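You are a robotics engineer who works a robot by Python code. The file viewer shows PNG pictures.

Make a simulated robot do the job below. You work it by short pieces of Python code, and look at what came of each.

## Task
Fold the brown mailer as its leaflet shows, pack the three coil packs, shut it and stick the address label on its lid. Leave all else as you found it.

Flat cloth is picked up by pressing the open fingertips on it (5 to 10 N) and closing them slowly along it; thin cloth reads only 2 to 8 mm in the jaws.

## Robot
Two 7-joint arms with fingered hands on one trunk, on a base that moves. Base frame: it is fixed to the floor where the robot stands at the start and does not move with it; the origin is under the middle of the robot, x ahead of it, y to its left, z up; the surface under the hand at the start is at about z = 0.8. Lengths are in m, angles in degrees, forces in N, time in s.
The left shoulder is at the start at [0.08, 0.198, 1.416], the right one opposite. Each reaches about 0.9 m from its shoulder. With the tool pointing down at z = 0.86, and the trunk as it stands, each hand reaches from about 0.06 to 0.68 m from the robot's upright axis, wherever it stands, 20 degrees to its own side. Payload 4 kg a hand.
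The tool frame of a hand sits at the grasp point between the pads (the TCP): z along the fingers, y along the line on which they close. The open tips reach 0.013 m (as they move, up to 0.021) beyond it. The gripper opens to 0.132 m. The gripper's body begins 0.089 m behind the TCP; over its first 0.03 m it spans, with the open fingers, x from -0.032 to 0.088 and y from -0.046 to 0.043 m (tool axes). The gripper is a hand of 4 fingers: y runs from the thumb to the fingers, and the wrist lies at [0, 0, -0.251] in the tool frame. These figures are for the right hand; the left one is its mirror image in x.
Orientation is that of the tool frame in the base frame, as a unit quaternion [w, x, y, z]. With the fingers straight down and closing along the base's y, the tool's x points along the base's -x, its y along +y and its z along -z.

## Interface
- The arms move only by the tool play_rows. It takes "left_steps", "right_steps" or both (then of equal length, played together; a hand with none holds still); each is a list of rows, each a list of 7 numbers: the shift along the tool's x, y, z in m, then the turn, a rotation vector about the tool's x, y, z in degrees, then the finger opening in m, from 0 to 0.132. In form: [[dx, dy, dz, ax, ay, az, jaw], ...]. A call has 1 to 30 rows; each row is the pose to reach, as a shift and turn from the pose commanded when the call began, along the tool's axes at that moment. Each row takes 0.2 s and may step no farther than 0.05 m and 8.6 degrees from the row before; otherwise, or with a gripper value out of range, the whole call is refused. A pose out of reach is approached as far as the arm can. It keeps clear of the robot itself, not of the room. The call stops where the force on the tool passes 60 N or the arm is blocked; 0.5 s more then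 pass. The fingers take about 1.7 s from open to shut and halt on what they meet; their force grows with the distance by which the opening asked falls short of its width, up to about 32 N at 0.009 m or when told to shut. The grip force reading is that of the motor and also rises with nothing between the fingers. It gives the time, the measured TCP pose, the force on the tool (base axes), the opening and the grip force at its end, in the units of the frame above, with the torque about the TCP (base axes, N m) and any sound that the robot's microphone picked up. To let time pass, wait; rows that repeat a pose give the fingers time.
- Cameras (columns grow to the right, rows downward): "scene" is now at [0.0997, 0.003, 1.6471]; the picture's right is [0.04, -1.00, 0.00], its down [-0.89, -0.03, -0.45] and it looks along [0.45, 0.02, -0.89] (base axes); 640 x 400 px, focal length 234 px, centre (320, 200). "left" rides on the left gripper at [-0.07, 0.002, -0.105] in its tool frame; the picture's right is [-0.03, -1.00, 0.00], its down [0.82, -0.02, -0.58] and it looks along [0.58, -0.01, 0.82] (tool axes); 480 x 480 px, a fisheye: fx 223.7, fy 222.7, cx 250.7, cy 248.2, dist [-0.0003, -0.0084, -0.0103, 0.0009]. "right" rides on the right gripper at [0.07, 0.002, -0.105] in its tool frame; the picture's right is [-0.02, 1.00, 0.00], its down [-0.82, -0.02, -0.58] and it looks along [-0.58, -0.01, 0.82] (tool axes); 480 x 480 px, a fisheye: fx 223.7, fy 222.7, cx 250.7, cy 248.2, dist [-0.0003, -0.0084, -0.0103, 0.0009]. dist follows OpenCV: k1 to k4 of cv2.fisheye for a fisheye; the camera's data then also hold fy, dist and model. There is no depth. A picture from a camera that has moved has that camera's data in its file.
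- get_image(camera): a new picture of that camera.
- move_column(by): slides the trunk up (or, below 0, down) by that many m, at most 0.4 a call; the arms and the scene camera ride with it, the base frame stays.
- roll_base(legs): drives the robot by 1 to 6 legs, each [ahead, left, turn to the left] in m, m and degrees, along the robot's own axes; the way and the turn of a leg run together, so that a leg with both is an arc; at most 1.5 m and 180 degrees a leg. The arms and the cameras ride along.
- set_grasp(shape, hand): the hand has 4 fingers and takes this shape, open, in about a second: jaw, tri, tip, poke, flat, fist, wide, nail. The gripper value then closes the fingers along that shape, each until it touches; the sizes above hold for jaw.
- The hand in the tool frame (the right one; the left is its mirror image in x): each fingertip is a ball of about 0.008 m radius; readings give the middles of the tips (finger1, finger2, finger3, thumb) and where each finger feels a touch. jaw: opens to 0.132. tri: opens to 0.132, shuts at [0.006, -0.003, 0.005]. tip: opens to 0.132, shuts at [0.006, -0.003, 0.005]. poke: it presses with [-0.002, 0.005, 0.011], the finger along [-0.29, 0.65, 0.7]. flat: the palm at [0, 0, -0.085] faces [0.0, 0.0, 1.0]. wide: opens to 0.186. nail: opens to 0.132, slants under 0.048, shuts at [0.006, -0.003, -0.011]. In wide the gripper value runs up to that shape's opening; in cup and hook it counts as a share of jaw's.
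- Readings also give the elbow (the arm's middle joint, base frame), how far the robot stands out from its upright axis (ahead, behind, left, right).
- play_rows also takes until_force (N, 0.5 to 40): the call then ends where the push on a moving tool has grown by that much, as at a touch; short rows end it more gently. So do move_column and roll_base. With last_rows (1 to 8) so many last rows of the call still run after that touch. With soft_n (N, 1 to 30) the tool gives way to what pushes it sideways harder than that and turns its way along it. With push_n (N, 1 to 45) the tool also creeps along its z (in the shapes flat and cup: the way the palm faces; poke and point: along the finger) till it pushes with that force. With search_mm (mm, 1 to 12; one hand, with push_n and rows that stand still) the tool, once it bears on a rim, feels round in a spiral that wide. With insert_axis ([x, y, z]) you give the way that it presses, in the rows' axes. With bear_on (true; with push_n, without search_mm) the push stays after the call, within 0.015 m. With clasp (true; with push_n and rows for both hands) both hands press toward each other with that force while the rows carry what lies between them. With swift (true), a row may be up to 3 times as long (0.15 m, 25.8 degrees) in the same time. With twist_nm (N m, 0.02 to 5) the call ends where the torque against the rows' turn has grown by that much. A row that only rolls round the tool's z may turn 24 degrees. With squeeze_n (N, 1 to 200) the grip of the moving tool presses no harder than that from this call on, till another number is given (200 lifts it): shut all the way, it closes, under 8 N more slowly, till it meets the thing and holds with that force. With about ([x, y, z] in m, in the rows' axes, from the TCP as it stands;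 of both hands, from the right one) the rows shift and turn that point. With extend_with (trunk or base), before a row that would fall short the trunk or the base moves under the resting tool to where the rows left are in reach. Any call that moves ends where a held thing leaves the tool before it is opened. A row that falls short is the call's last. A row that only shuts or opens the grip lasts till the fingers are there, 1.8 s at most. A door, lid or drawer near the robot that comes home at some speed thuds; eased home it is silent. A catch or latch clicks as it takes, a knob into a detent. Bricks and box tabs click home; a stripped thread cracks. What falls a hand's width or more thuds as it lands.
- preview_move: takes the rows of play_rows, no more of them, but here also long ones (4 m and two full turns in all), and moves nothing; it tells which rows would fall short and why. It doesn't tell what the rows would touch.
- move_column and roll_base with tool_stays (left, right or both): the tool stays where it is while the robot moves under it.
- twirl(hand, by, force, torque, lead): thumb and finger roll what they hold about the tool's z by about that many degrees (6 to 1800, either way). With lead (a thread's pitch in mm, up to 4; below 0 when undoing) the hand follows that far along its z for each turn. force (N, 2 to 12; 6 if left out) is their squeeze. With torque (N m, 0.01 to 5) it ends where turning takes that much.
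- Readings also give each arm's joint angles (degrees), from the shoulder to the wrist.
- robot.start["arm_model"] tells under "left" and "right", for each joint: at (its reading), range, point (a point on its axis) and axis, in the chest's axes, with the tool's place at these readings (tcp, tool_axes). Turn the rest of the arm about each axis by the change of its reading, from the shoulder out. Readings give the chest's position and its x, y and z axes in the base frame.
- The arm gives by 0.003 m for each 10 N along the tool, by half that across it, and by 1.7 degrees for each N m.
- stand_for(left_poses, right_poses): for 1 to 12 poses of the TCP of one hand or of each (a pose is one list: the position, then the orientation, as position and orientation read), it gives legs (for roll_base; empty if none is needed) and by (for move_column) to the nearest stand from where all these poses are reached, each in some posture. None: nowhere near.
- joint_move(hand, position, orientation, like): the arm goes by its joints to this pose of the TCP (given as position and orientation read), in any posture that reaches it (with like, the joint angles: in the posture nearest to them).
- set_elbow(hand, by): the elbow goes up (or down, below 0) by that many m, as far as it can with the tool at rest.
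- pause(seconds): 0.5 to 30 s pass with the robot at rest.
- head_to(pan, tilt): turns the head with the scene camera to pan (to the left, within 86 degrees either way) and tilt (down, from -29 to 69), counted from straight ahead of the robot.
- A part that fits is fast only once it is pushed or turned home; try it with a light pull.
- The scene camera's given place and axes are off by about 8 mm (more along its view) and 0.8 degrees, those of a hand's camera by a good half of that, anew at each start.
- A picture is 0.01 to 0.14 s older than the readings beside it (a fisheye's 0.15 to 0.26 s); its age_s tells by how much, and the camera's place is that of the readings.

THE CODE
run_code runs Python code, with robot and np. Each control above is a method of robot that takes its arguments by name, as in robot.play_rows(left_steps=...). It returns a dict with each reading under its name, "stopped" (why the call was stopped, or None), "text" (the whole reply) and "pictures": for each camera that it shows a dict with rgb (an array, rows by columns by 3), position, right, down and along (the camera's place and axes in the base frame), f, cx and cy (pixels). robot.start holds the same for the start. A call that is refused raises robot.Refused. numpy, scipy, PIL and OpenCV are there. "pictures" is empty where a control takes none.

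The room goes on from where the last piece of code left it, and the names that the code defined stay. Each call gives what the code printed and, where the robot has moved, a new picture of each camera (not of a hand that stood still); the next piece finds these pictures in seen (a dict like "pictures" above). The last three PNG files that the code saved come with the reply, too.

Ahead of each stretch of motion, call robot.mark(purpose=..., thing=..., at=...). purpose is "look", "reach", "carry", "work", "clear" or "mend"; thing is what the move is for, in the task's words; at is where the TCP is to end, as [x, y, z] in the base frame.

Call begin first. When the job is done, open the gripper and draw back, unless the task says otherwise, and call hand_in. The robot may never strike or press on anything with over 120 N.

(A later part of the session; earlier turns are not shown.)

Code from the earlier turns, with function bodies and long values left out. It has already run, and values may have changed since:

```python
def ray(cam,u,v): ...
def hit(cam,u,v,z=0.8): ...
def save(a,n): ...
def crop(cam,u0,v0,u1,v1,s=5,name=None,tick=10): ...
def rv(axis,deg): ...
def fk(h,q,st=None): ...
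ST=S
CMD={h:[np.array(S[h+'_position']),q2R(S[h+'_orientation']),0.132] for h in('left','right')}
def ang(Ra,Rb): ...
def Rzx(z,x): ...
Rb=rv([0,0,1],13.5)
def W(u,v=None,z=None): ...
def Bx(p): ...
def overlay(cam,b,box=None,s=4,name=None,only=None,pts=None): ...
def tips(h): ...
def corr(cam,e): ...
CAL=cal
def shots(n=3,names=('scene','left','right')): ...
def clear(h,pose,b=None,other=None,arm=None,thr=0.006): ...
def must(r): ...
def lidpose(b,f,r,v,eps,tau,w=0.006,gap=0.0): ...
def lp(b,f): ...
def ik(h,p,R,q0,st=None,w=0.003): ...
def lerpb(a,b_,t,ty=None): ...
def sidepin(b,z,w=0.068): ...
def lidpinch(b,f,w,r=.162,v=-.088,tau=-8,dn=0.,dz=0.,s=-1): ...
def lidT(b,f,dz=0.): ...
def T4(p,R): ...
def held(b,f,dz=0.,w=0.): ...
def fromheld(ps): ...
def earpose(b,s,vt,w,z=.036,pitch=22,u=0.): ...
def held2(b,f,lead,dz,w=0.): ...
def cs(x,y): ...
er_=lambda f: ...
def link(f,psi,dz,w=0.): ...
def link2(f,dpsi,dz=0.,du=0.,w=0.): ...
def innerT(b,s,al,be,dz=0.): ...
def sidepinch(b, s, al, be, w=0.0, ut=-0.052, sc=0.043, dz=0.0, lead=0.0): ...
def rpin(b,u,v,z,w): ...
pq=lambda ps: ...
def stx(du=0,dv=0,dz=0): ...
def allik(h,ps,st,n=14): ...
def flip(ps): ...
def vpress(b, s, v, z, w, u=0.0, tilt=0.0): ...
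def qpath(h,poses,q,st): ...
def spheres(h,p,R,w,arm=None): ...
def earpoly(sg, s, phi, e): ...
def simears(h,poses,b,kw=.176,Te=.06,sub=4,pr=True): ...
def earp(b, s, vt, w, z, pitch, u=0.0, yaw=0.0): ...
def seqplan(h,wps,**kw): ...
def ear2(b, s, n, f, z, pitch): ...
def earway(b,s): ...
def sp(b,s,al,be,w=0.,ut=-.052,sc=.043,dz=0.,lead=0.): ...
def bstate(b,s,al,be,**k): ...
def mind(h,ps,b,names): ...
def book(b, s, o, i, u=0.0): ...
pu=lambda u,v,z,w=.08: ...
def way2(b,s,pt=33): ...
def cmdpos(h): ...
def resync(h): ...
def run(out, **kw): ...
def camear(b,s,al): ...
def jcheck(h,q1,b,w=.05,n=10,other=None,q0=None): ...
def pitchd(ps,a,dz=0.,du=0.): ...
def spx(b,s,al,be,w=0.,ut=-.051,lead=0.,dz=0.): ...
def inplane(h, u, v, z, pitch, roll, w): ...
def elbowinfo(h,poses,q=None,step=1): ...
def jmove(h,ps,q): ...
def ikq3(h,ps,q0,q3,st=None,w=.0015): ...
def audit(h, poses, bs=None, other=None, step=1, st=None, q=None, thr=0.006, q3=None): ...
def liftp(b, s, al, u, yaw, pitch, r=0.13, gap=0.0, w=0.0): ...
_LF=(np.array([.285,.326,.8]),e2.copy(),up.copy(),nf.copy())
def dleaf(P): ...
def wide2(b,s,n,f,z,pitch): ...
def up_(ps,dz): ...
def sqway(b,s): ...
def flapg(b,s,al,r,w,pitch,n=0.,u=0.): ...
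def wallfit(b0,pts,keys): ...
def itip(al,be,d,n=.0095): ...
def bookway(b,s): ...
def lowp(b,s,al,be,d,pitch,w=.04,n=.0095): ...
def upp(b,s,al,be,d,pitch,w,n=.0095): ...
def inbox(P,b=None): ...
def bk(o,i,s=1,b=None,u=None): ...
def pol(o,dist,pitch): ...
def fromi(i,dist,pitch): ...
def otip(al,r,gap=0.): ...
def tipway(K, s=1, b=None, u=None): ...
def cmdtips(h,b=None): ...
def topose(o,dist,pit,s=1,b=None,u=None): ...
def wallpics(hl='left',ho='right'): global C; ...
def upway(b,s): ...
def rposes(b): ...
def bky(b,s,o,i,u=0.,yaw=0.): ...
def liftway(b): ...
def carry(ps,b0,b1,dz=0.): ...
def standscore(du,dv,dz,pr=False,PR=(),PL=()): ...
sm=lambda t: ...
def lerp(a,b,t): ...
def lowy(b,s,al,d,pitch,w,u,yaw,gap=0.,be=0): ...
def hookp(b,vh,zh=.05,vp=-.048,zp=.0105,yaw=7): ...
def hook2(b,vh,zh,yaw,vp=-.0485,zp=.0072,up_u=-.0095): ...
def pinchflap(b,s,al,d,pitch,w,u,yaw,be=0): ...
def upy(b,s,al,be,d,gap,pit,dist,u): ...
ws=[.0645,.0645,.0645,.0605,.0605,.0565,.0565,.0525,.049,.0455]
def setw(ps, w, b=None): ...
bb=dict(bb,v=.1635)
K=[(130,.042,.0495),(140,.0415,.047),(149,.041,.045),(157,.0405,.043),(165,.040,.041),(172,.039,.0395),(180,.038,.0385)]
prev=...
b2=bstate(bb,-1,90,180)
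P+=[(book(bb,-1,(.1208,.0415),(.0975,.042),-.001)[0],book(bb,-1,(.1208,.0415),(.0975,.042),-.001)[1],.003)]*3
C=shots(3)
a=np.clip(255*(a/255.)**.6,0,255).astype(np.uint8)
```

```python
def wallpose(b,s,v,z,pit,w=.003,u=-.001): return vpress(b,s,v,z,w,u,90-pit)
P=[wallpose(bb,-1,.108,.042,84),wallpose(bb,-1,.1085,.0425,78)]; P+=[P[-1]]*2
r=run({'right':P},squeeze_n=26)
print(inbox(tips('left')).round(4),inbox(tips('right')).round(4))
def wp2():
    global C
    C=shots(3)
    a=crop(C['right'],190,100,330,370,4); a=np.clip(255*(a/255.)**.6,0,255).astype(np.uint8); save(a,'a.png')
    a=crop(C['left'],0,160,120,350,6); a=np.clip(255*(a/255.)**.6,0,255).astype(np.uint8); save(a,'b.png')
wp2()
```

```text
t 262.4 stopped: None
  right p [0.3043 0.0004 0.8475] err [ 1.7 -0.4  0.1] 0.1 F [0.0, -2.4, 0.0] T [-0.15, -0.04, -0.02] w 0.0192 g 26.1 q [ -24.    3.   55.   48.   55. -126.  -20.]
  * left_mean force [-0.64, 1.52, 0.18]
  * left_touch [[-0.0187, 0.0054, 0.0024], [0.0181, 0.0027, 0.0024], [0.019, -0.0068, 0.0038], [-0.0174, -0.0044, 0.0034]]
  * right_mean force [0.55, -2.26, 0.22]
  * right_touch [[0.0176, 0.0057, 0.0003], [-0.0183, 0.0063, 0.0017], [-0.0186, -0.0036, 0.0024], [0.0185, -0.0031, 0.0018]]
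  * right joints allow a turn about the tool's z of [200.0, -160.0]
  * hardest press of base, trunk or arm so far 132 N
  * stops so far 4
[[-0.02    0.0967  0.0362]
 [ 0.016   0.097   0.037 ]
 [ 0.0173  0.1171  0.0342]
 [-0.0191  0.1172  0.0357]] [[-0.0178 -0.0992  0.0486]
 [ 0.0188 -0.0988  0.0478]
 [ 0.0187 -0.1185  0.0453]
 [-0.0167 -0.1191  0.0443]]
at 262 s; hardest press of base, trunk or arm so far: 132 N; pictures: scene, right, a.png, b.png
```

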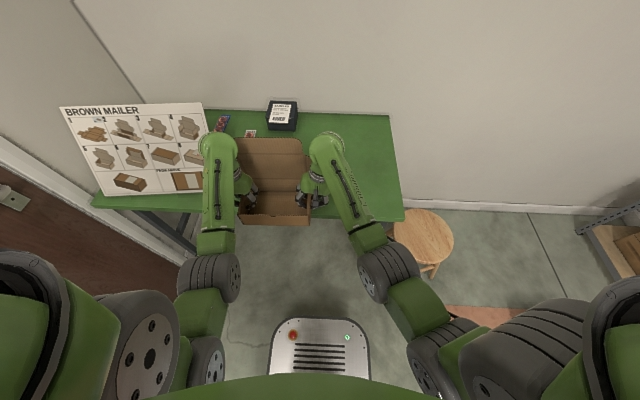

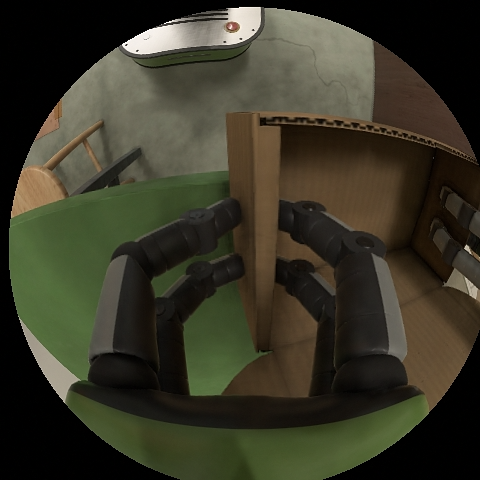

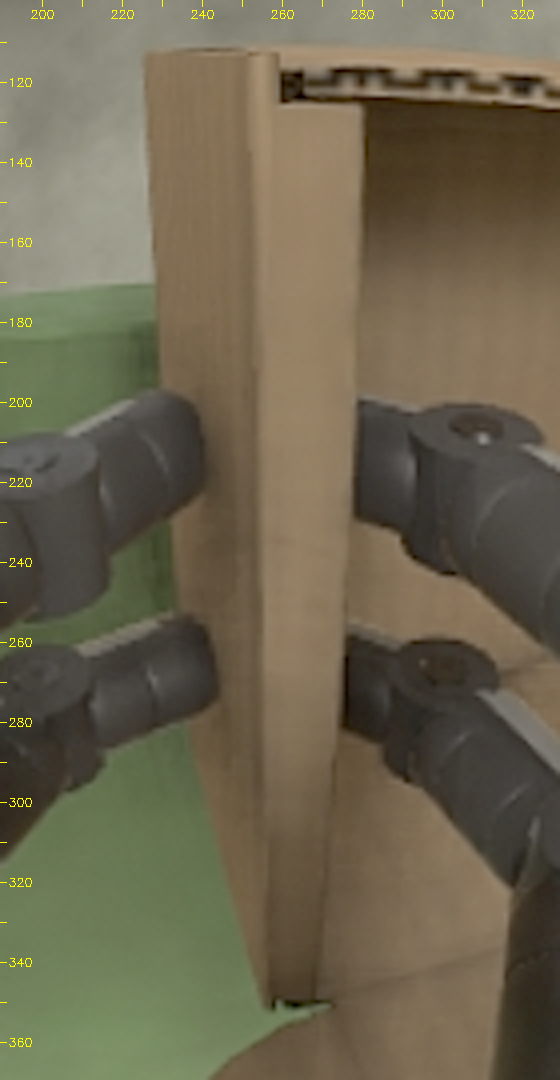

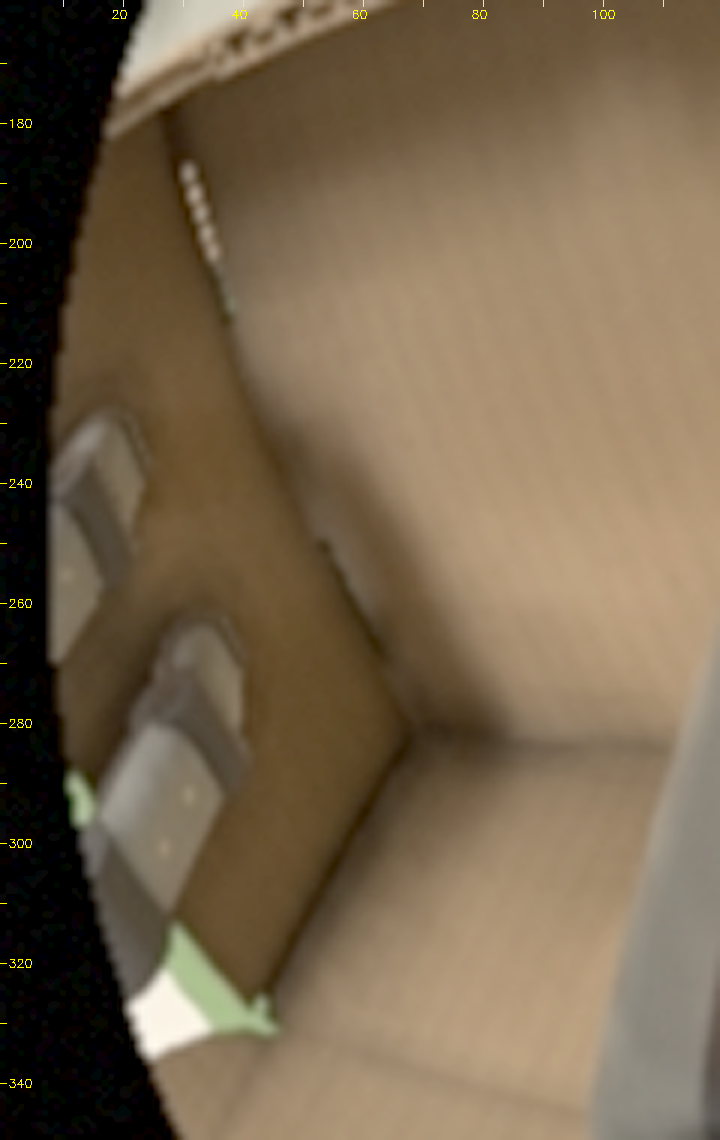

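```python
P=[wallpose(bb,-1,.1095,.039,85),wallpose(bb,-1,.1095,.036,91),wallpose(bb,-1,.1095,.034,94)]; P+=[P[-1]]*2
r=run({'right':P},squeeze_n=10,until_force=18)
print(inbox(tips('left')).round(4),inbox(tips('right')).round(4))
wp2()
```

```text
t 263.8 stopped: None
  right p [0.303  0.0019 0.844 ] err [0.5 0.8 5. ] 0.5 F [-1.4, -3.0, 7.9] T [0.02, 0.04, -0.03] w 0.0185 g 10.0 q [ -32.   11.   52.   40.   44. -131.  -12.]
  * left_mean force [-0.11, 0.69, -0.01]
  * left_touch [[-0.0193, 0.0049, 0.0028], [0.0188, 0.003, 0.0019], [0.0188, -0.0069, 0.0037], [-0.0168, -0.0048, 0.0029]]
  * right_mean force [-1.58, -2.4, 6.95]
  * right_touch [[0.0175, 0.0049, 0.002], [-0.0184, 0.0053, 0.0026], [-0.0177, -0.0053, 0.002], [0.0181, -0.0048, 0.0023]]
  * right joints allow a turn about the tool's z of [190.0, -170.0]
  * heard click, click
  * hardest press of base, trunk or arm so far 132 N
  * stops so far 4
[[-0.021   0.0953  0.0345]
 [ 0.0153  0.0958  0.0366]
 [ 0.0166  0.1159  0.0338]
 [-0.0198  0.116   0.0353]] [[-0.0187 -0.0975  0.042 ]
 [ 0.0179 -0.0974  0.0413]
 [ 0.018  -0.1182  0.0433]
 [-0.0183 -0.119   0.0427]]
at 264 s; hardest press of base, trunk or arm so far: 132 N; pictures: scene, right, a.png, b.png
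```

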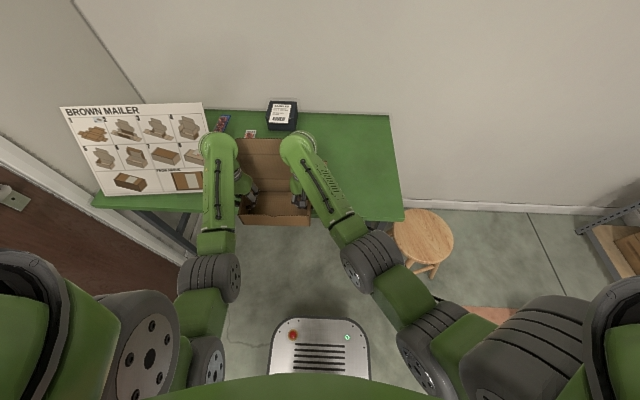

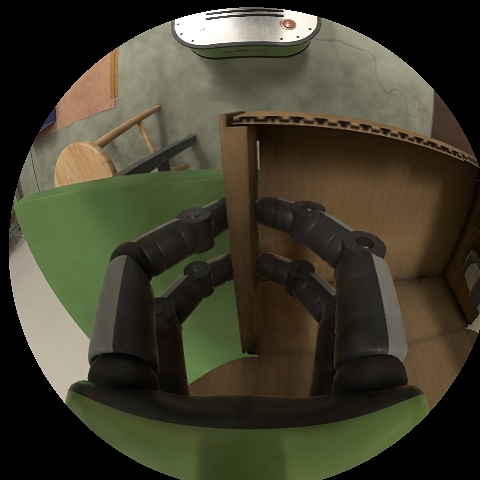

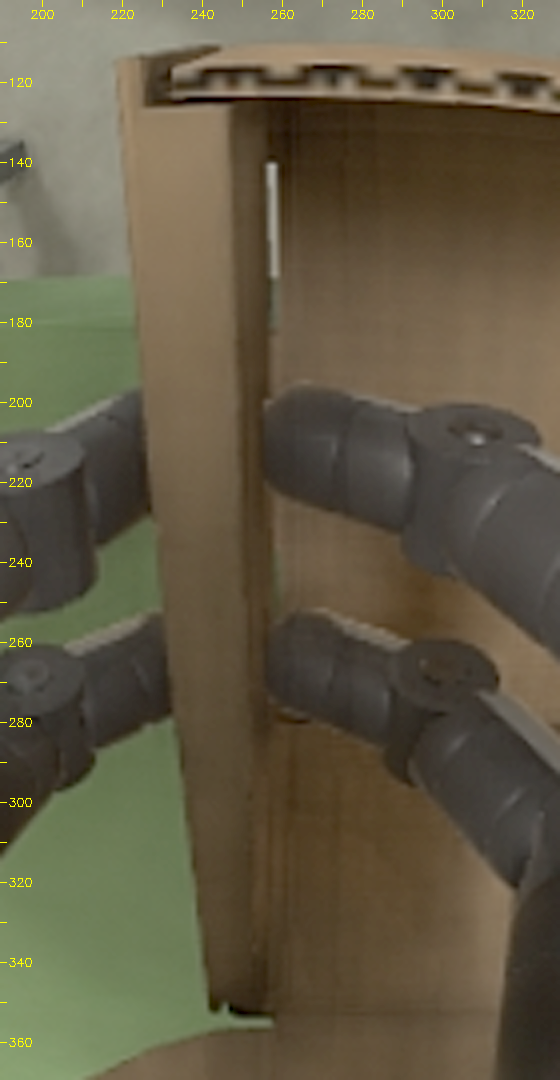

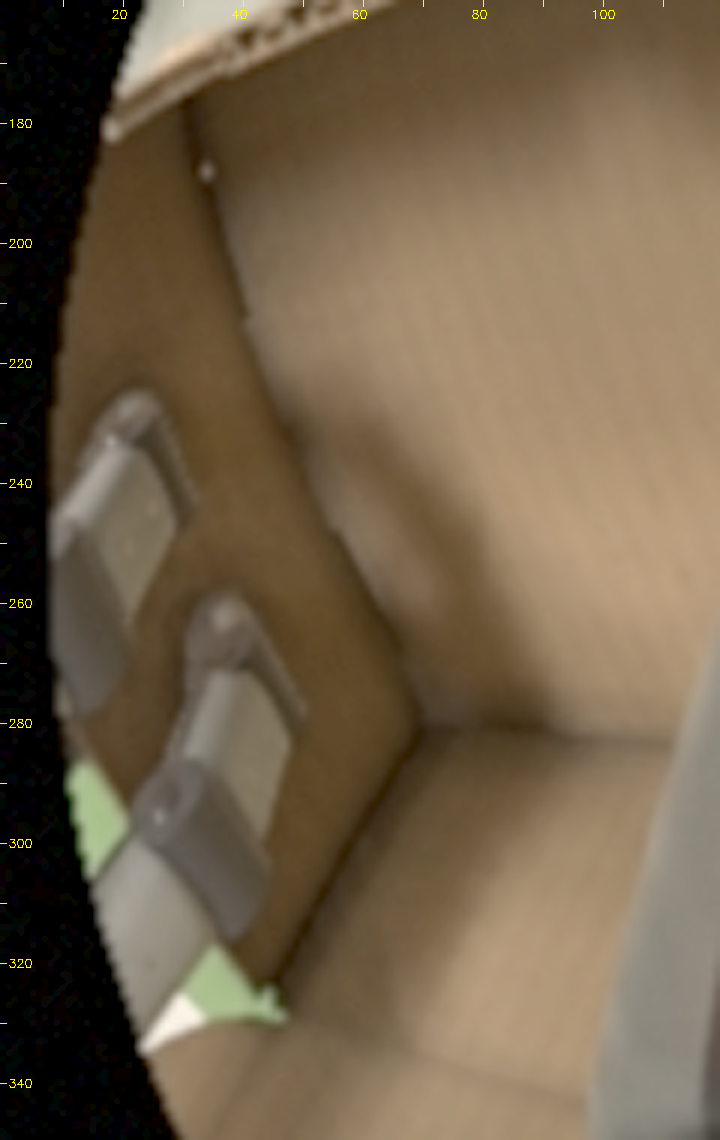

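```python
cs=corr(robot.start['pictures']['scene'],CAL['scene'])
crop(cs,0,0,640,400,2,'a.png',tick=20)
crop(cs,40,60,260,220,6,'b.png')
C=shots(5); crop(C['scene'],40,80,320,240,5,'c.png')
print(ST['stands out'],ST['trunk travel left (down, up)'],robot.start['stands out'],robot.start['chest position'])
```

```text
[0.568, 0.275, 0.328, 0.29] [-0.684, 0.156] [0.477, 0.275, 0.337, 0.304] [0.0011, 0.0008, 1.4156]
at 264 s; hardest press of base, trunk or arm so far: 132 N; pictures: a.png, b.png, c.png
```

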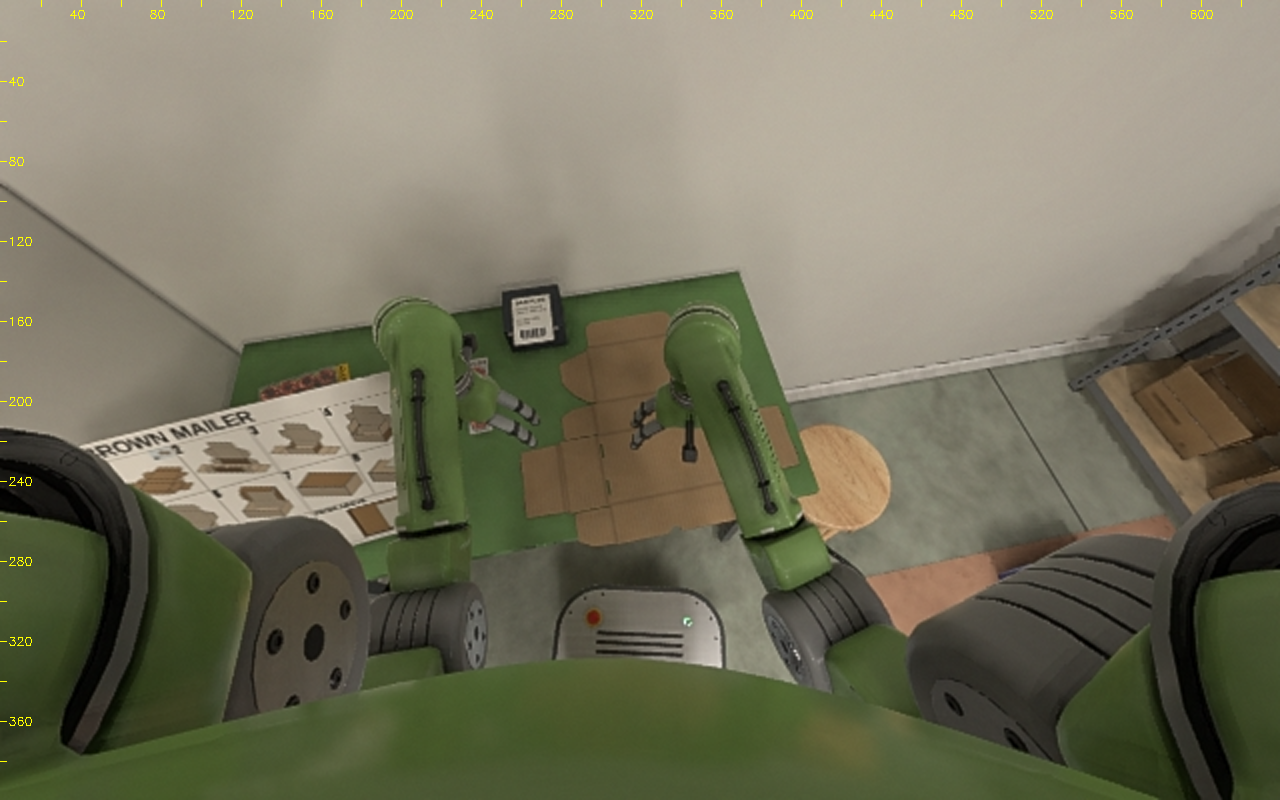

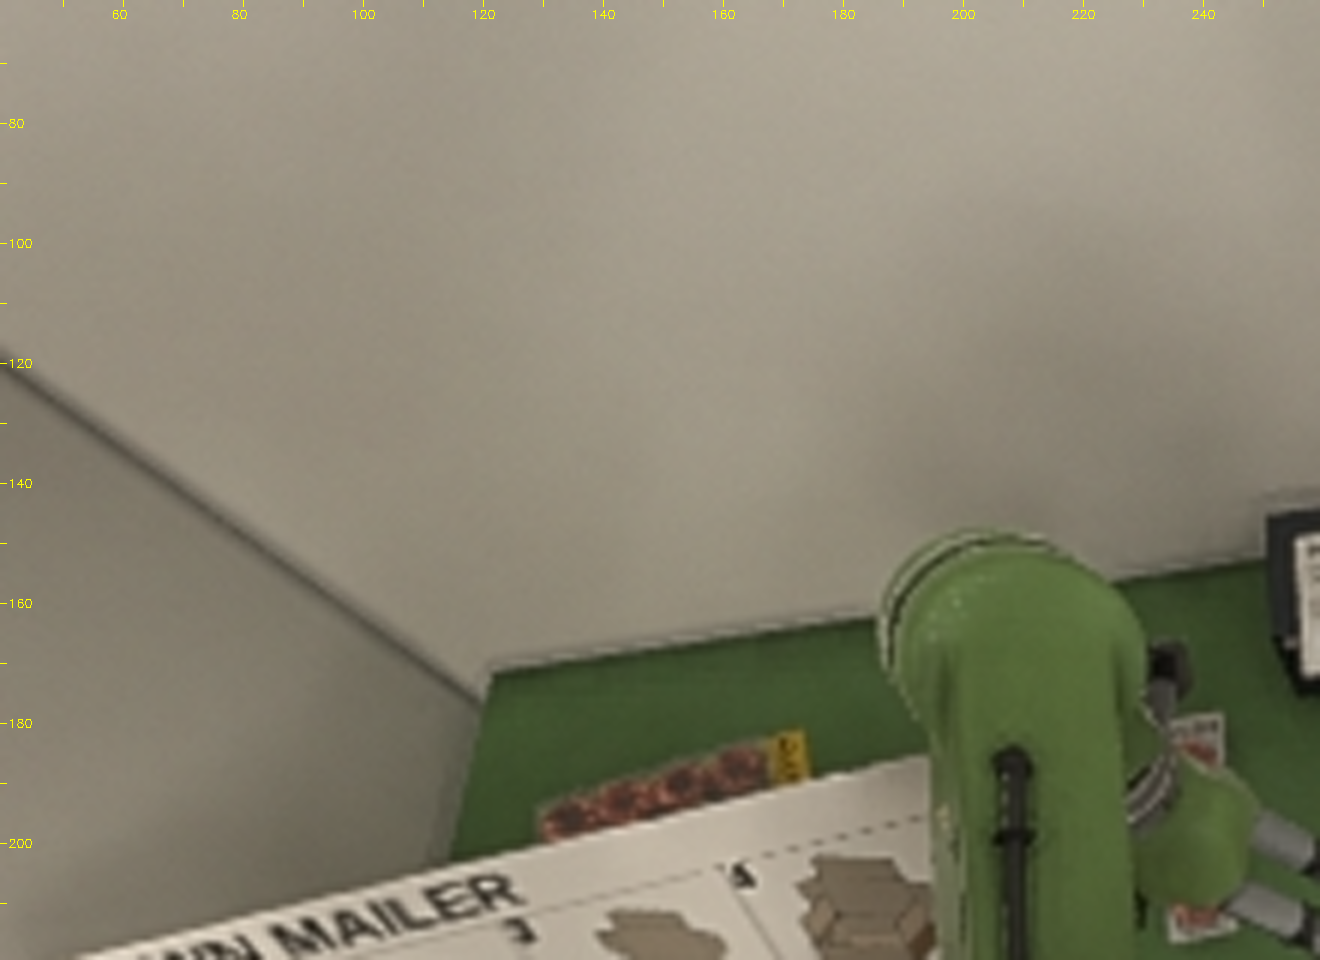

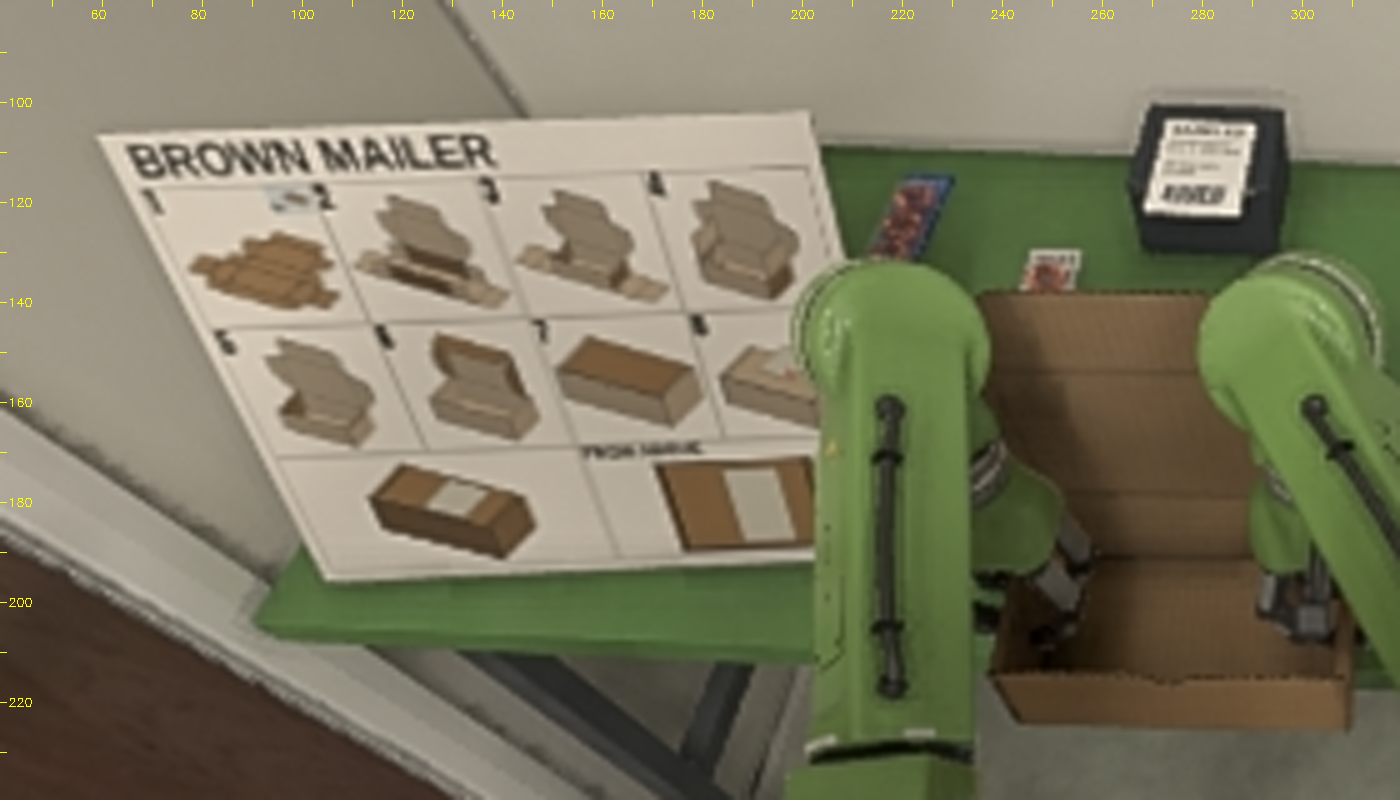

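```python
def tb(cam,u,v,z=0.): return Bx(hit(cam,u,v,.8+z)).round(3)
print('yellow',tb(cs,173.5,181,.005),tb(cs,129,194,.005),tb(cs,174.5,190,.005))
print('white start',tb(cs,243,178.5,.005),tb(cs,245,214.5,.005),tb(cs,234,216.5,.005))
print('table back left',tb(cs,121.5,171.5),'front left',tb(C['scene'],90,204),'back right',tb(cs,369.5,135.5))
print('blue',tb(C['scene'],221,115,.005),tb(C['scene'],230.5,115,.005),tb(C['scene'],223.5,131,.005))
print('white',tb(C['scene'],246,130,.005),tb(C['scene'],255.5,130,.005))
print('side wall foot',tb(C['scene'],143,241,-.8), 'leaflet',[Bx(p).round(3) for p in(_LF[0],_LF[0]+_LF[1]*.405,_LF[0]+_LF[2]*.305,_LF[0]+_LF[1]*.405+_LF[2]*.305)])
crop(C['scene'],0,100,340,400,4,'a.png',tick=20)
crop(C['left'],260,100,480,420,4,'b.png',tick=20)
```

```text
yellow [0.332 0.601 0.005] [0.303 0.773 0.005] [0.287 0.594 0.005]
white start [0.289 0.315 0.005] [0.121 0.316 0.005] [0.121 0.358 0.005]
table back left [ 0.427  0.827 -0.   ] front left [-0.108  0.829  0.   ] back right [ 0.42  -0.281  0.   ]
blue [0.377 0.49  0.005] [0.379 0.447 0.005] [0.274 0.452 0.005]
white [0.285 0.356 0.005] [0.287 0.315 0.005]
side wall foot [ 0.053  1.228 -0.8  ] leaflet [array([-0.034,  0.374,  0.   ]), array([-0.072,  0.778,  0.   ]), array([0.115, 0.388, 0.265]), array([0.077, 0.792, 0.265])]
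at 264 s; hardest press of base, trunk or arm so far: 132 N; pictures: a.png, b.png
```

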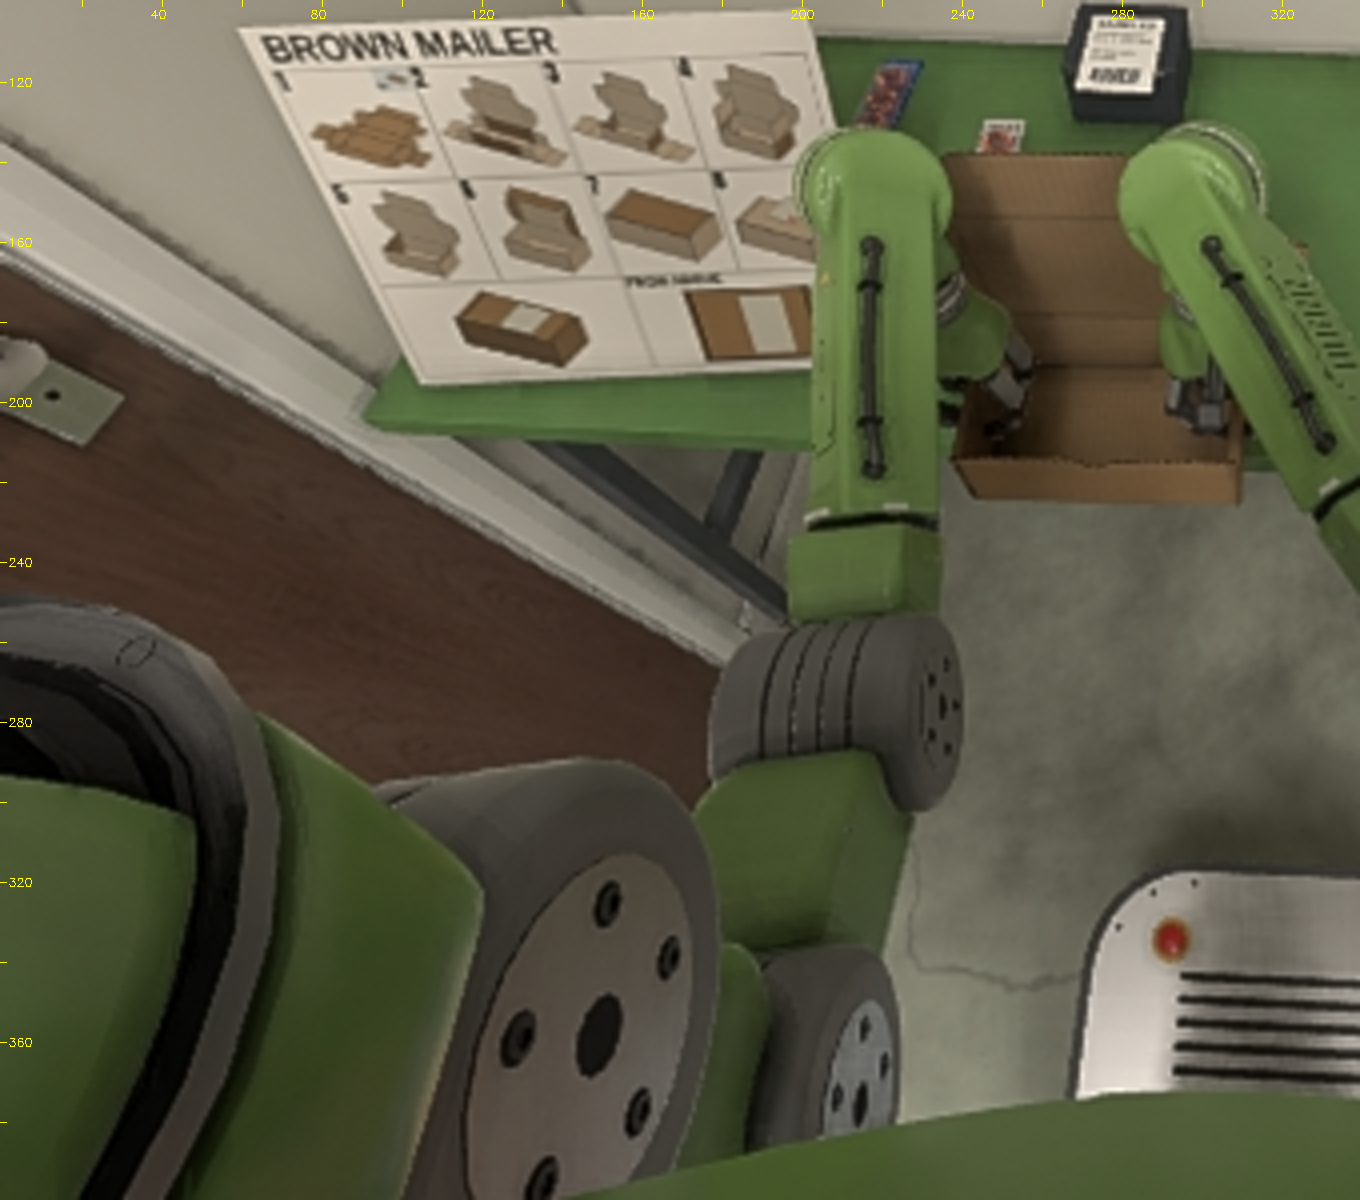

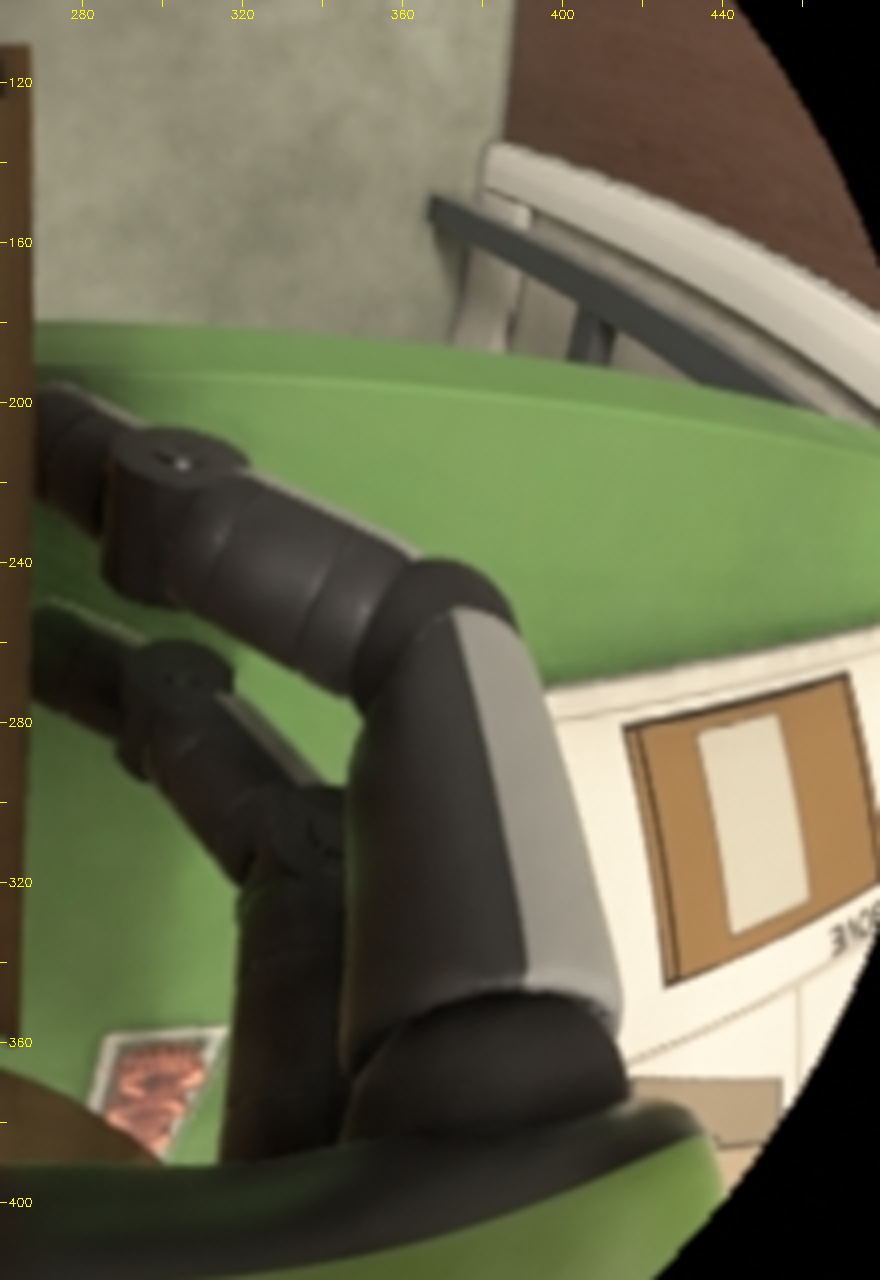

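```python
print('door foot',tb(C['scene'],179,270,-.8),tb(C['scene'],172,298,-.8),'leg foot',tb(C['left'],368,152,-.8),'door foot l',tb(C['left'],385,135,-.8),tb(C['left'],389,105,-.8))
vw=tb(C['scene'],172,298,-.8)[1]
def onv(cam,u,v,vv):
    w=Rb.T@ray(cam,u,v); o=Bx(cam['position']); return (o+w*(vv-o[1])/w[1]).round(3)
print('handle plate',onv(C['scene'],20,200,vw),onv(C['scene'],5,186,vw-.05))
I3=np.eye(3)
for w in(0,.02,.042,.052,.06):
    P_,r_,nm=spheres('left',np.zeros(3),I3,w); k=[i for i,n in enumerate(nm) if n in('tip','dist','mid','prox')][:10]
    print(w,[(nm[i][0],round(abs(P_[i][1]),3),round(P_[i][2],3),round(r_[i],3)) for i in k])
print(ST['chest position'],Bx(ST['chest position']),ST['robot x, y, heading'])
```

```text
door foot [-0.13   0.914 -0.8  ] [-0.297  0.897 -0.8  ] leg foot [-0.028  0.793 -0.8  ] door foot l [-0.125  0.873 -0.8  ] [-0.277  0.881 -0.8  ]
handle plate [-0.171  0.897  0.125] [-0.174  0.847  0.204]
0 [('p', np.float64(0.037), np.float64(-0.082), np.float64(0.012)), ('p', np.float64(0.038), np.float64(-0.072), np.float64(0.012)), ('p', np.float64(0.038), np.float64(-0.061), np.float64(0.012)), ('p', np.float64(0.039), np.float64(-0.05), np.float64(0.012)), ('m', np.float64(0.04), np.float64(-0.04), np.float64(0.012)), ('m', np.float64(0.034), np.float64(-0.03), np.float64(0.011)), ('m', np.float64(0.027), np.float64(-0.02), np.float64(0.011)), ('d', np.float64(0.021), np.float64(-0.01), np.float64(0.01)), ('d', np.float64(0.014), np.float64(-0.003), np.float64(0.01)), ('t', np.float64(0.008), np.float64(0.005), np.float64(0.008))]
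0.02 [('p', np.float64(0.037), np.float64(-0.082), np.float64(0.012)), ('p', np.float64(0.039), np.float64(-0.072), np.float64(0.012)), ('p', np.float64(0.042), np.float64(-0.061), np.float64(0.012)), ('p', np.float64(0.044), np.float64(-0.05), np.float64(0.012)), ('m', np.float64(0.047), np.float64(-0.04), np.float64(0.012)), ('m', np.float64(0.041), np.float64(-0.03), np.float64(0.011)), ('m', np.float64(0.036), np.float64(-0.02), np.float64(0.011)), ('d', np.float64(0.031), np.float64(-0.01), np.float64(0.01)), ('d', np.float64(0.024), np.float64(-0.003), np.float64(0.01)), ('t', np.float64(0.018), np.float64(0.005), np.float64(0.008))]
0.042 [('p', np.float64(0.037), np.float64(-0.082), np.float64(0.012)), ('p', np.float64(0.041), np.float64(-0.072), np.float64(0.012)), ('p', np.float64(0.045), np.float64(-0.061), np.float64(0.012)), ('p', np.float64(0.049), np.float64(-0.05), np.float64(0.012)), ('m', np.float64(0.054), np.float64(-0.04), np.float64(0.012)), ('m', np.float64(0.049), np.float64(-0.03), np.float64(0.011)), ('m', np.float64(0.045), np.float64(-0.02), np.float64(0.011)), ('d', np.float64(0.041), np.float64(-0.01), np.float64(0.01)), ('d', np.float64(0.035), np.float64(-0.003), np.float64(0.01)), ('t', np.float64(0.029), np.float64(0.005), np.float64(0.008))]
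0.052 [('p', np.float64(0.037), np.float64(-0.082), np.float64(0.012)), ('p', np.float64(0.042), np.float64(-0.072), np.float64(0.012)), ('p', np.float64(0.046), np.float64(-0.061), np.float64(0.012)), ('p', np.float64(0.051), np.float64(-0.05), np.float64(0.012)), ('m', np.float64(0.056), np.float64(-0.04), np.float64(0.012)), ('m', np.float64(0.052), np.float64(-0.03), np.float64(0.011)), ('m', np.float64(0.049), np.float64(-0.02), np.float64(0.011)), ('d', np.float64(0.045), np.float64(-0.01), np.float64(0.01)), ('d', np.float64(0.04), np.float64(-0.003), np.float64(0.01)), ('t', np.float64(0.034), np.float64(0.005), np.float64(0.008))]
0.06 [('p', np.float64(0.037), np.float64(-0.082), np.float64(0.012)), ('p', np.float64(0.042), np.float64(-0.072), np.float64(0.012)), ('p', np.float64(0.047), np.float64(-0.061), np.float64(0.012)), ('p', np.float64(0.052), np.float64(-0.05), np.float64(0.012)), ('m', np.float64(0.058), np.float64(-0.04), np.float64(0.012)), ('m', np.float64(0.055), np.float64(-0.03), np.float64(0.011)), ('m', np.float64(0.052), np.float64(-0.02), np.float64(0.011)), ('d', np.float64(0.049), np.float64(-0.01), np.float64(0.01)), ('d', np.float64(0.043), np.float64(-0.003), np.float64(0.01)), ('t', np.float64(0.038), np.float64(0.005), np.float64(0.008))]
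[-0.1811, -0.1681, 1.2744] [-0.6027  0.0027  0.4744] [-0.1808, -0.1696, 13.8]
at 264 s; hardest press of base, trunk or arm so far: 132 N; pictures: none, as the robot has not moved
```

```python
def stp(u,v,z,hd):
    s=dict(ST); s['chest position']=list(W(u,v,z)); s['chest axes']=(Rb@rv([0,0,1],hd)).T.tolist(); return s
def down(u,v,z,yaw,w,tilt=0.,tdir=0.):
    # yaw 0: jaw along v, left hand's camera toward the robot; tilt leans the fingers toward direction tdir (0 = +u, 90 = +v)
    ax=rv([0,0,1],tdir)@np.array([0,-1.,0]); R=Rb@rv(ax,tilt)@rv([0,0,1],yaw)@Rzx([0,0,-1],[1,0,0]); return (W(u,v,z),R,w)
def armq(h,ps,st,q0=None,q3=62):
    q0=np.array([0,0,60,50,55,-130,-30.]) if q0 is None else q0
    q,e=ikq3(h,ps,q0,q3,st); arm=fk(h,q,st)[2]; P_,r_,nm=spheres(h,*ps,arm); B=Bx(P_)
    return q,e,float((dleaf(P_)-r_).min()),float((B[:,1]+r_).max()),Bx(arm[3])
YEL=(.296,.670,.012);BLU=(.285,.471,.012);WHI=(.205,.336,.012)
for (u,v,z,hd) in[(-.33,.33,.55,0),(-.36,.36,.55,-20),(-.36,.36,.62,-20),(-.32,.38,.60,-15),(-.30,.36,.60,-10),(-.36,.42,.5,-25),(-.34,.34,.5,-15)]:
    st=stp(u,v,z,hd); print('stand',u,v,z,hd)
    for n,ps in[('yel+',down(*YEL,99.6,.06)),('yel-',down(*YEL,-80.4,.06)),('blue',down(*BLU,0,.06)),('white',down(*WHI,0,.06)),('box+',down(.06,.17,.02,90,.05)),('box-',down(.06,.17,.02,-90,.05))]:
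        q,e,dl,vm,el=armq('left',ps,st); print('  ',n,round(e,1),q.round().astype(int),'leaf %.3f vmax %.2f'%(dl,vm),el.round(2))
```

```text
stand -0.33 0.33 0.55 0
   yel+ 0.0 [ 15  47  19   3  24 -83  19] leaf 0.049 vmax 0.73 [0.03 0.6  0.4 ]
   yel- 0.0 [  15   47   19    3   24  -83 -161] leaf 0.049 vmax 0.76 [0.03 0.6  0.4 ]
   blue 0.0 [ -6  31  40   2  25 -87 -59] leaf 0.026 vmax 0.57 [0.01 0.5  0.39]
   white 0.0 [-23  13  61   2  27 -90 -41] leaf -0.007 vmax 0.51 [-0.06  0.45  0.37]
   box+ 0.0 [ -49    3   62   18   31 -100   80] leaf 0.141 vmax 0.46 [-0.14  0.4   0.34]
   box- 0.0 [ -49    3   62   18   31 -100 -100] leaf 0.122 vmax 0.46 [-0.14  0.4   0.34]
stand -0.36 0.36 0.55 -20
   yel+ 0.0 [ 36  30  41   2  25 -87  19] leaf 0.037 vmax 0.73 [0.03 0.59 0.39]
   yel- 0.0 [  36   30   41    2   25  -87 -161] leaf 0.037 vmax 0.76 [0.03 0.59 0.39]
   blue 0.0 [ 15  17  56   2  26 -90 -58] leaf 0.020 vmax 0.56 [0.   0.5  0.38]
   white 0.0 [  -3   -1   62   22   31 -101  -36] leaf -0.020 vmax 0.52 [-0.07  0.45  0.33]
   box+ 0.0 [ -31   -6   62   31   34 -106   85] leaf 0.130 vmax 0.47 [-0.13  0.41  0.32]
   box- 0.0 [ -31   -6   62   31   34 -106  -95] leaf 0.122 vmax 0.47 [-0.13  0.41  0.32]
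stand -0.36 0.36 0.62 -20
   yel+ 0.0 [ 36  49   1  12  21 -74  14] leaf 0.071 vmax 0.73 [0.05 0.6  0.43]
   yel- 0.0 [  36   49    2   12   21  -74 -166] leaf 0.071 vmax 0.76 [0.05 0.6  0.43]
   blue 0.0 [ 15  29  34   2  21 -76 -63] leaf 0.049 vmax 0.56 [0.03 0.5  0.43]
   white 0.0 [ -3   9  55   2  22 -79 -44] leaf 0.007 vmax 0.51 [-0.04  0.44  0.42]
   box+ 0.0 [-31   2  62   6  24 -82  75] leaf 0.147 vmax 0.45 [-0.11  0.38  0.41]
   box- 0.0 [ -31    2   62    6   24  -83 -105] leaf 0.122 vmax 0.45 [-0.11  0.38  0.41]
stand -0.32 0.38 0.6 -15
   yel+ 0.0 [ 29  23  43   2  23 -81  19] leaf 0.055 vmax 0.73 [0.03 0.61 0.41]
   yel- 0.0 [  29   23   43    2   23  -81 -161] leaf 0.055 vmax 0.76 [0.03 0.61 0.41]
   blue 0.0 [  6  15  52   2  23 -82 -57] leaf 0.038 vmax 0.58 [0.02 0.52 0.41]
   white 0.0 [-13   2  62   8  25 -86 -37] leaf -0.003 vmax 0.53 [-0.04  0.47  0.39]
   box+ 0.0 [-41   2  62   9  26 -87  82] leaf 0.135 vmax 0.47 [-0.1   0.4   0.39]
   box- 0.0 [-41   2  62   9  26 -87 -98] leaf 0.122 vmax 0.47 [-0.1   0.4   0.39]
stand -0.3 0.36 0.6 -10
   yel+ 0.0 [ 25  22  44   2  23 -81  18] leaf 0.055 vmax 0.73 [0.04 0.6  0.41]
   yel- 0.0 [  25   22   44    2   23  -81 -162] leaf 0.055 vmax 0.76 [0.04 0.6  0.41]
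   blue 0.0 [  2  13  55   2  24 -82 -58] leaf 0.037 vmax 0.58 [0.02 0.51 0.4 ]
   white 0.0 [-17  -1  62  14  26 -88 -37] leaf -0.006 vmax 0.53 [-0.05  0.47  0.38]
   box+ 0.0 [-46  -2  62  16  27 -90  83] leaf 0.132 vmax 0.47 [-0.1   0.41  0.38]
   box- 0.0 [-46  -2  62  16  27 -90 -97] leaf 0.122 vmax 0.47 [-0.1   0.41  0.38]
stand -0.36 0.42 0.5 -25
   yel+ 0.0 [  37   14   62    7   31 -101   29] leaf -0.000 vmax 0.73 [0.   0.61 0.33]
   yel- 0.0 [  37   14   62    7   31 -101 -151] leaf -0.000 vmax 0.76 [0.   0.61 0.33]
   blue 0.0 [  14    9   62   16   33 -106  -46] leaf -0.009 vmax 0.59 [-0.01  0.53  0.31]
   white 0.0 [  -4    0   62   31   37 -114  -23] leaf -0.039 vmax 0.55 [-0.06  0.49  0.28]
   box+ 0.0 [ -31    1   62   30   38 -114   94] leaf 0.112 vmax 0.49 [-0.11  0.42  0.29]
   box- 0.0 [ -31    1   62   30   38 -114  -86] leaf 0.112 vmax 0.49 [-0.11  0.42  0.29]
stand -0.34 0.34 0.5 -15
   yel+ 0.0 [ 32  23  55   2  29 -97  22] leaf 0.011 vmax 0.73 [0.01 0.58 0.35]
   yel- 0.0 [  32   23   55    2   29  -97 -158] leaf 0.011 vmax 0.76 [0.01 0.58 0.35]
   blue 0.0 [  11    9   62   16   33 -106  -52] leaf -0.009 vmax 0.56 [-0.02  0.49  0.31]
   white 0.0 [  -8   -5   62   38   39 -117  -28] leaf -0.031 vmax 0.52 [-0.08  0.45  0.27]
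   box+ 0.0 [ -36   -9   62   46   42 -122   93] leaf 0.118 vmax 0.47 [-0.13  0.41  0.26]
   box- 0.0 [ -36   -9   62   46   42 -122  -87] leaf 0.118 vmax 0.47 [-0.13  0.41  0.26]
at 264 s; hardest press of base, trunk or arm so far: 132 N; pictures: none, as the robot has not moved
```

```python
def downh(h,u,v,z,yaw,w,tilt=0.,tdir=0.):
    p,R,w=down(u,v,z,yaw,w,tilt,tdir)
    return (p,R if h=='left' else R@rv([0,0,1],180),w)   # yaw 0: camera toward the robot for either hand
def worst(h,ps,st,b=None):
    res=[]; q=np.array([0,0,60,50,55,-130,-30.])
    for q3 in(20,35,50,62,75,88):
        q,e=ikq3(h,ps,q,q3,st); arm=fk(h,q,st)[2]; P_,r_,nm=spheres(h,*ps,arm)
        if e<.1: res.append('q%s lf%d%s'%(q[[0,1,2,3,5,6]].round().astype(int).tolist(),1000*(dleaf(P_)-r_).min(),clear(h,ps,b,None,arm,.0) if b else ''))
    return res
for stand in[(-.32,.38,.62,-15),(-.31,.35,.62,-8)]:
    st=stp(*stand); print('stand',stand); bP=dict(bb,u=0.,v=.13,yaw=0)
    for h,n,ps in[('left','yel',down(*YEL,99.6,.06)),('left','blue',down(*BLU,0,.06)),('right','white',downh('right',*WHI,0,.06)),('left','box',down(0,.13,.03,90,.045)),('right','box',downh('right',0,.13,.03,-90,.045))]:
        w_=worst(h,ps,st); print(' ',h,n); [print('     ',x) for x in w_[::2]+w_[-1:]]
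```

```text
stand (-0.32, 0.38, 0.62, -15)
  left yel
      q[29, 26, 20, 29, -89, 22] lf31
      q[29, 27, 35, 2, -76, 17] lf65
      q[29, 27, 35, 2, -76, 17] lf65
      q[29, 27, 35, 2, -76, 17] lf65
  left blue
      q[6, 20, 20, 39, -95, -52] lf11
      q[6, 19, 45, 2, -78, -59] lf45
      q[6, 19, 45, 2, -78, -59] lf45
      q[6, 19, 45, 2, -78, -59] lf45
  right white
      q[-34, 42, 16, 5, -74, -51] lf36
      q[-34, 42, 16, 5, -74, -51] lf36
      q[-34, 42, 16, 5, -74, -51] lf36
      q[-34, 42, 16, 5, -74, -51] lf36
  left box
      q[-50, 13, 20, 53, -105, 98] lf167
      q[-50, 5, 50, 21, -91, 92] lf180
      q[-50, 7, 60, 2, -82, 89] lf189
      q[-50, 7, 60, 2, -82, 89] lf189
  right box
      q[-8, -18, 20, 92, -116, 31] lf163
      q[-8, -33, 50, 70, -106, 26] lf163
      q[-8, -43, 75, 47, -95, 21] lf163
      q[-8, -47, 88, 32, -87, 18] lf163
stand (-0.31, 0.35, 0.62, -8)
  left yel
      q[23, 33, 20, 15, -81, 18] lf53
      q[23, 36, 24, 2, -74, 15] lf71
      q[23, 36, 24, 2, -74, 15] lf71
      q[23, 36, 24, 2, -74, 15] lf71
  left blue
      q[1, 22, 20, 35, -92, -55] lf15
      q[1, 23, 41, 2, -77, -61] lf46
      q[1, 23, 41, 2, -77, -61] lf46
      q[1, 23, 41, 2, -77, -61] lf46
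  right white
      q[-31, 26, 20, 29, -89, -41] lf35
      q[-31, 27, 36, 2, -76, -46] lf38
      q[-31, 27, 36, 2, -76, -46] lf38
      q[-31, 27, 36, 2, -76, -46] lf38
  left box
      q[-55, 11, 20, 56, -106, 97] lf171
      q[-55, 2, 50, 26, -94, 91] lf182
      q[-55, 4, 64, 2, -82, 87] lf193
      q[-55, 4, 64, 2, -82, 87] lf193
  right box
      q[-5, -25, 20, 98, -115, 35] lf163
      q[-5, -40, 50, 77, -106, 30] lf163
      q[-5, -52, 75, 55, -94, 25] lf163
      q[-5, -57, 88, 42, -87, 23] lf163
at 264 s; hardest press of base, trunk or arm so far: 132 N; pictures: none, as the robot has not moved
```

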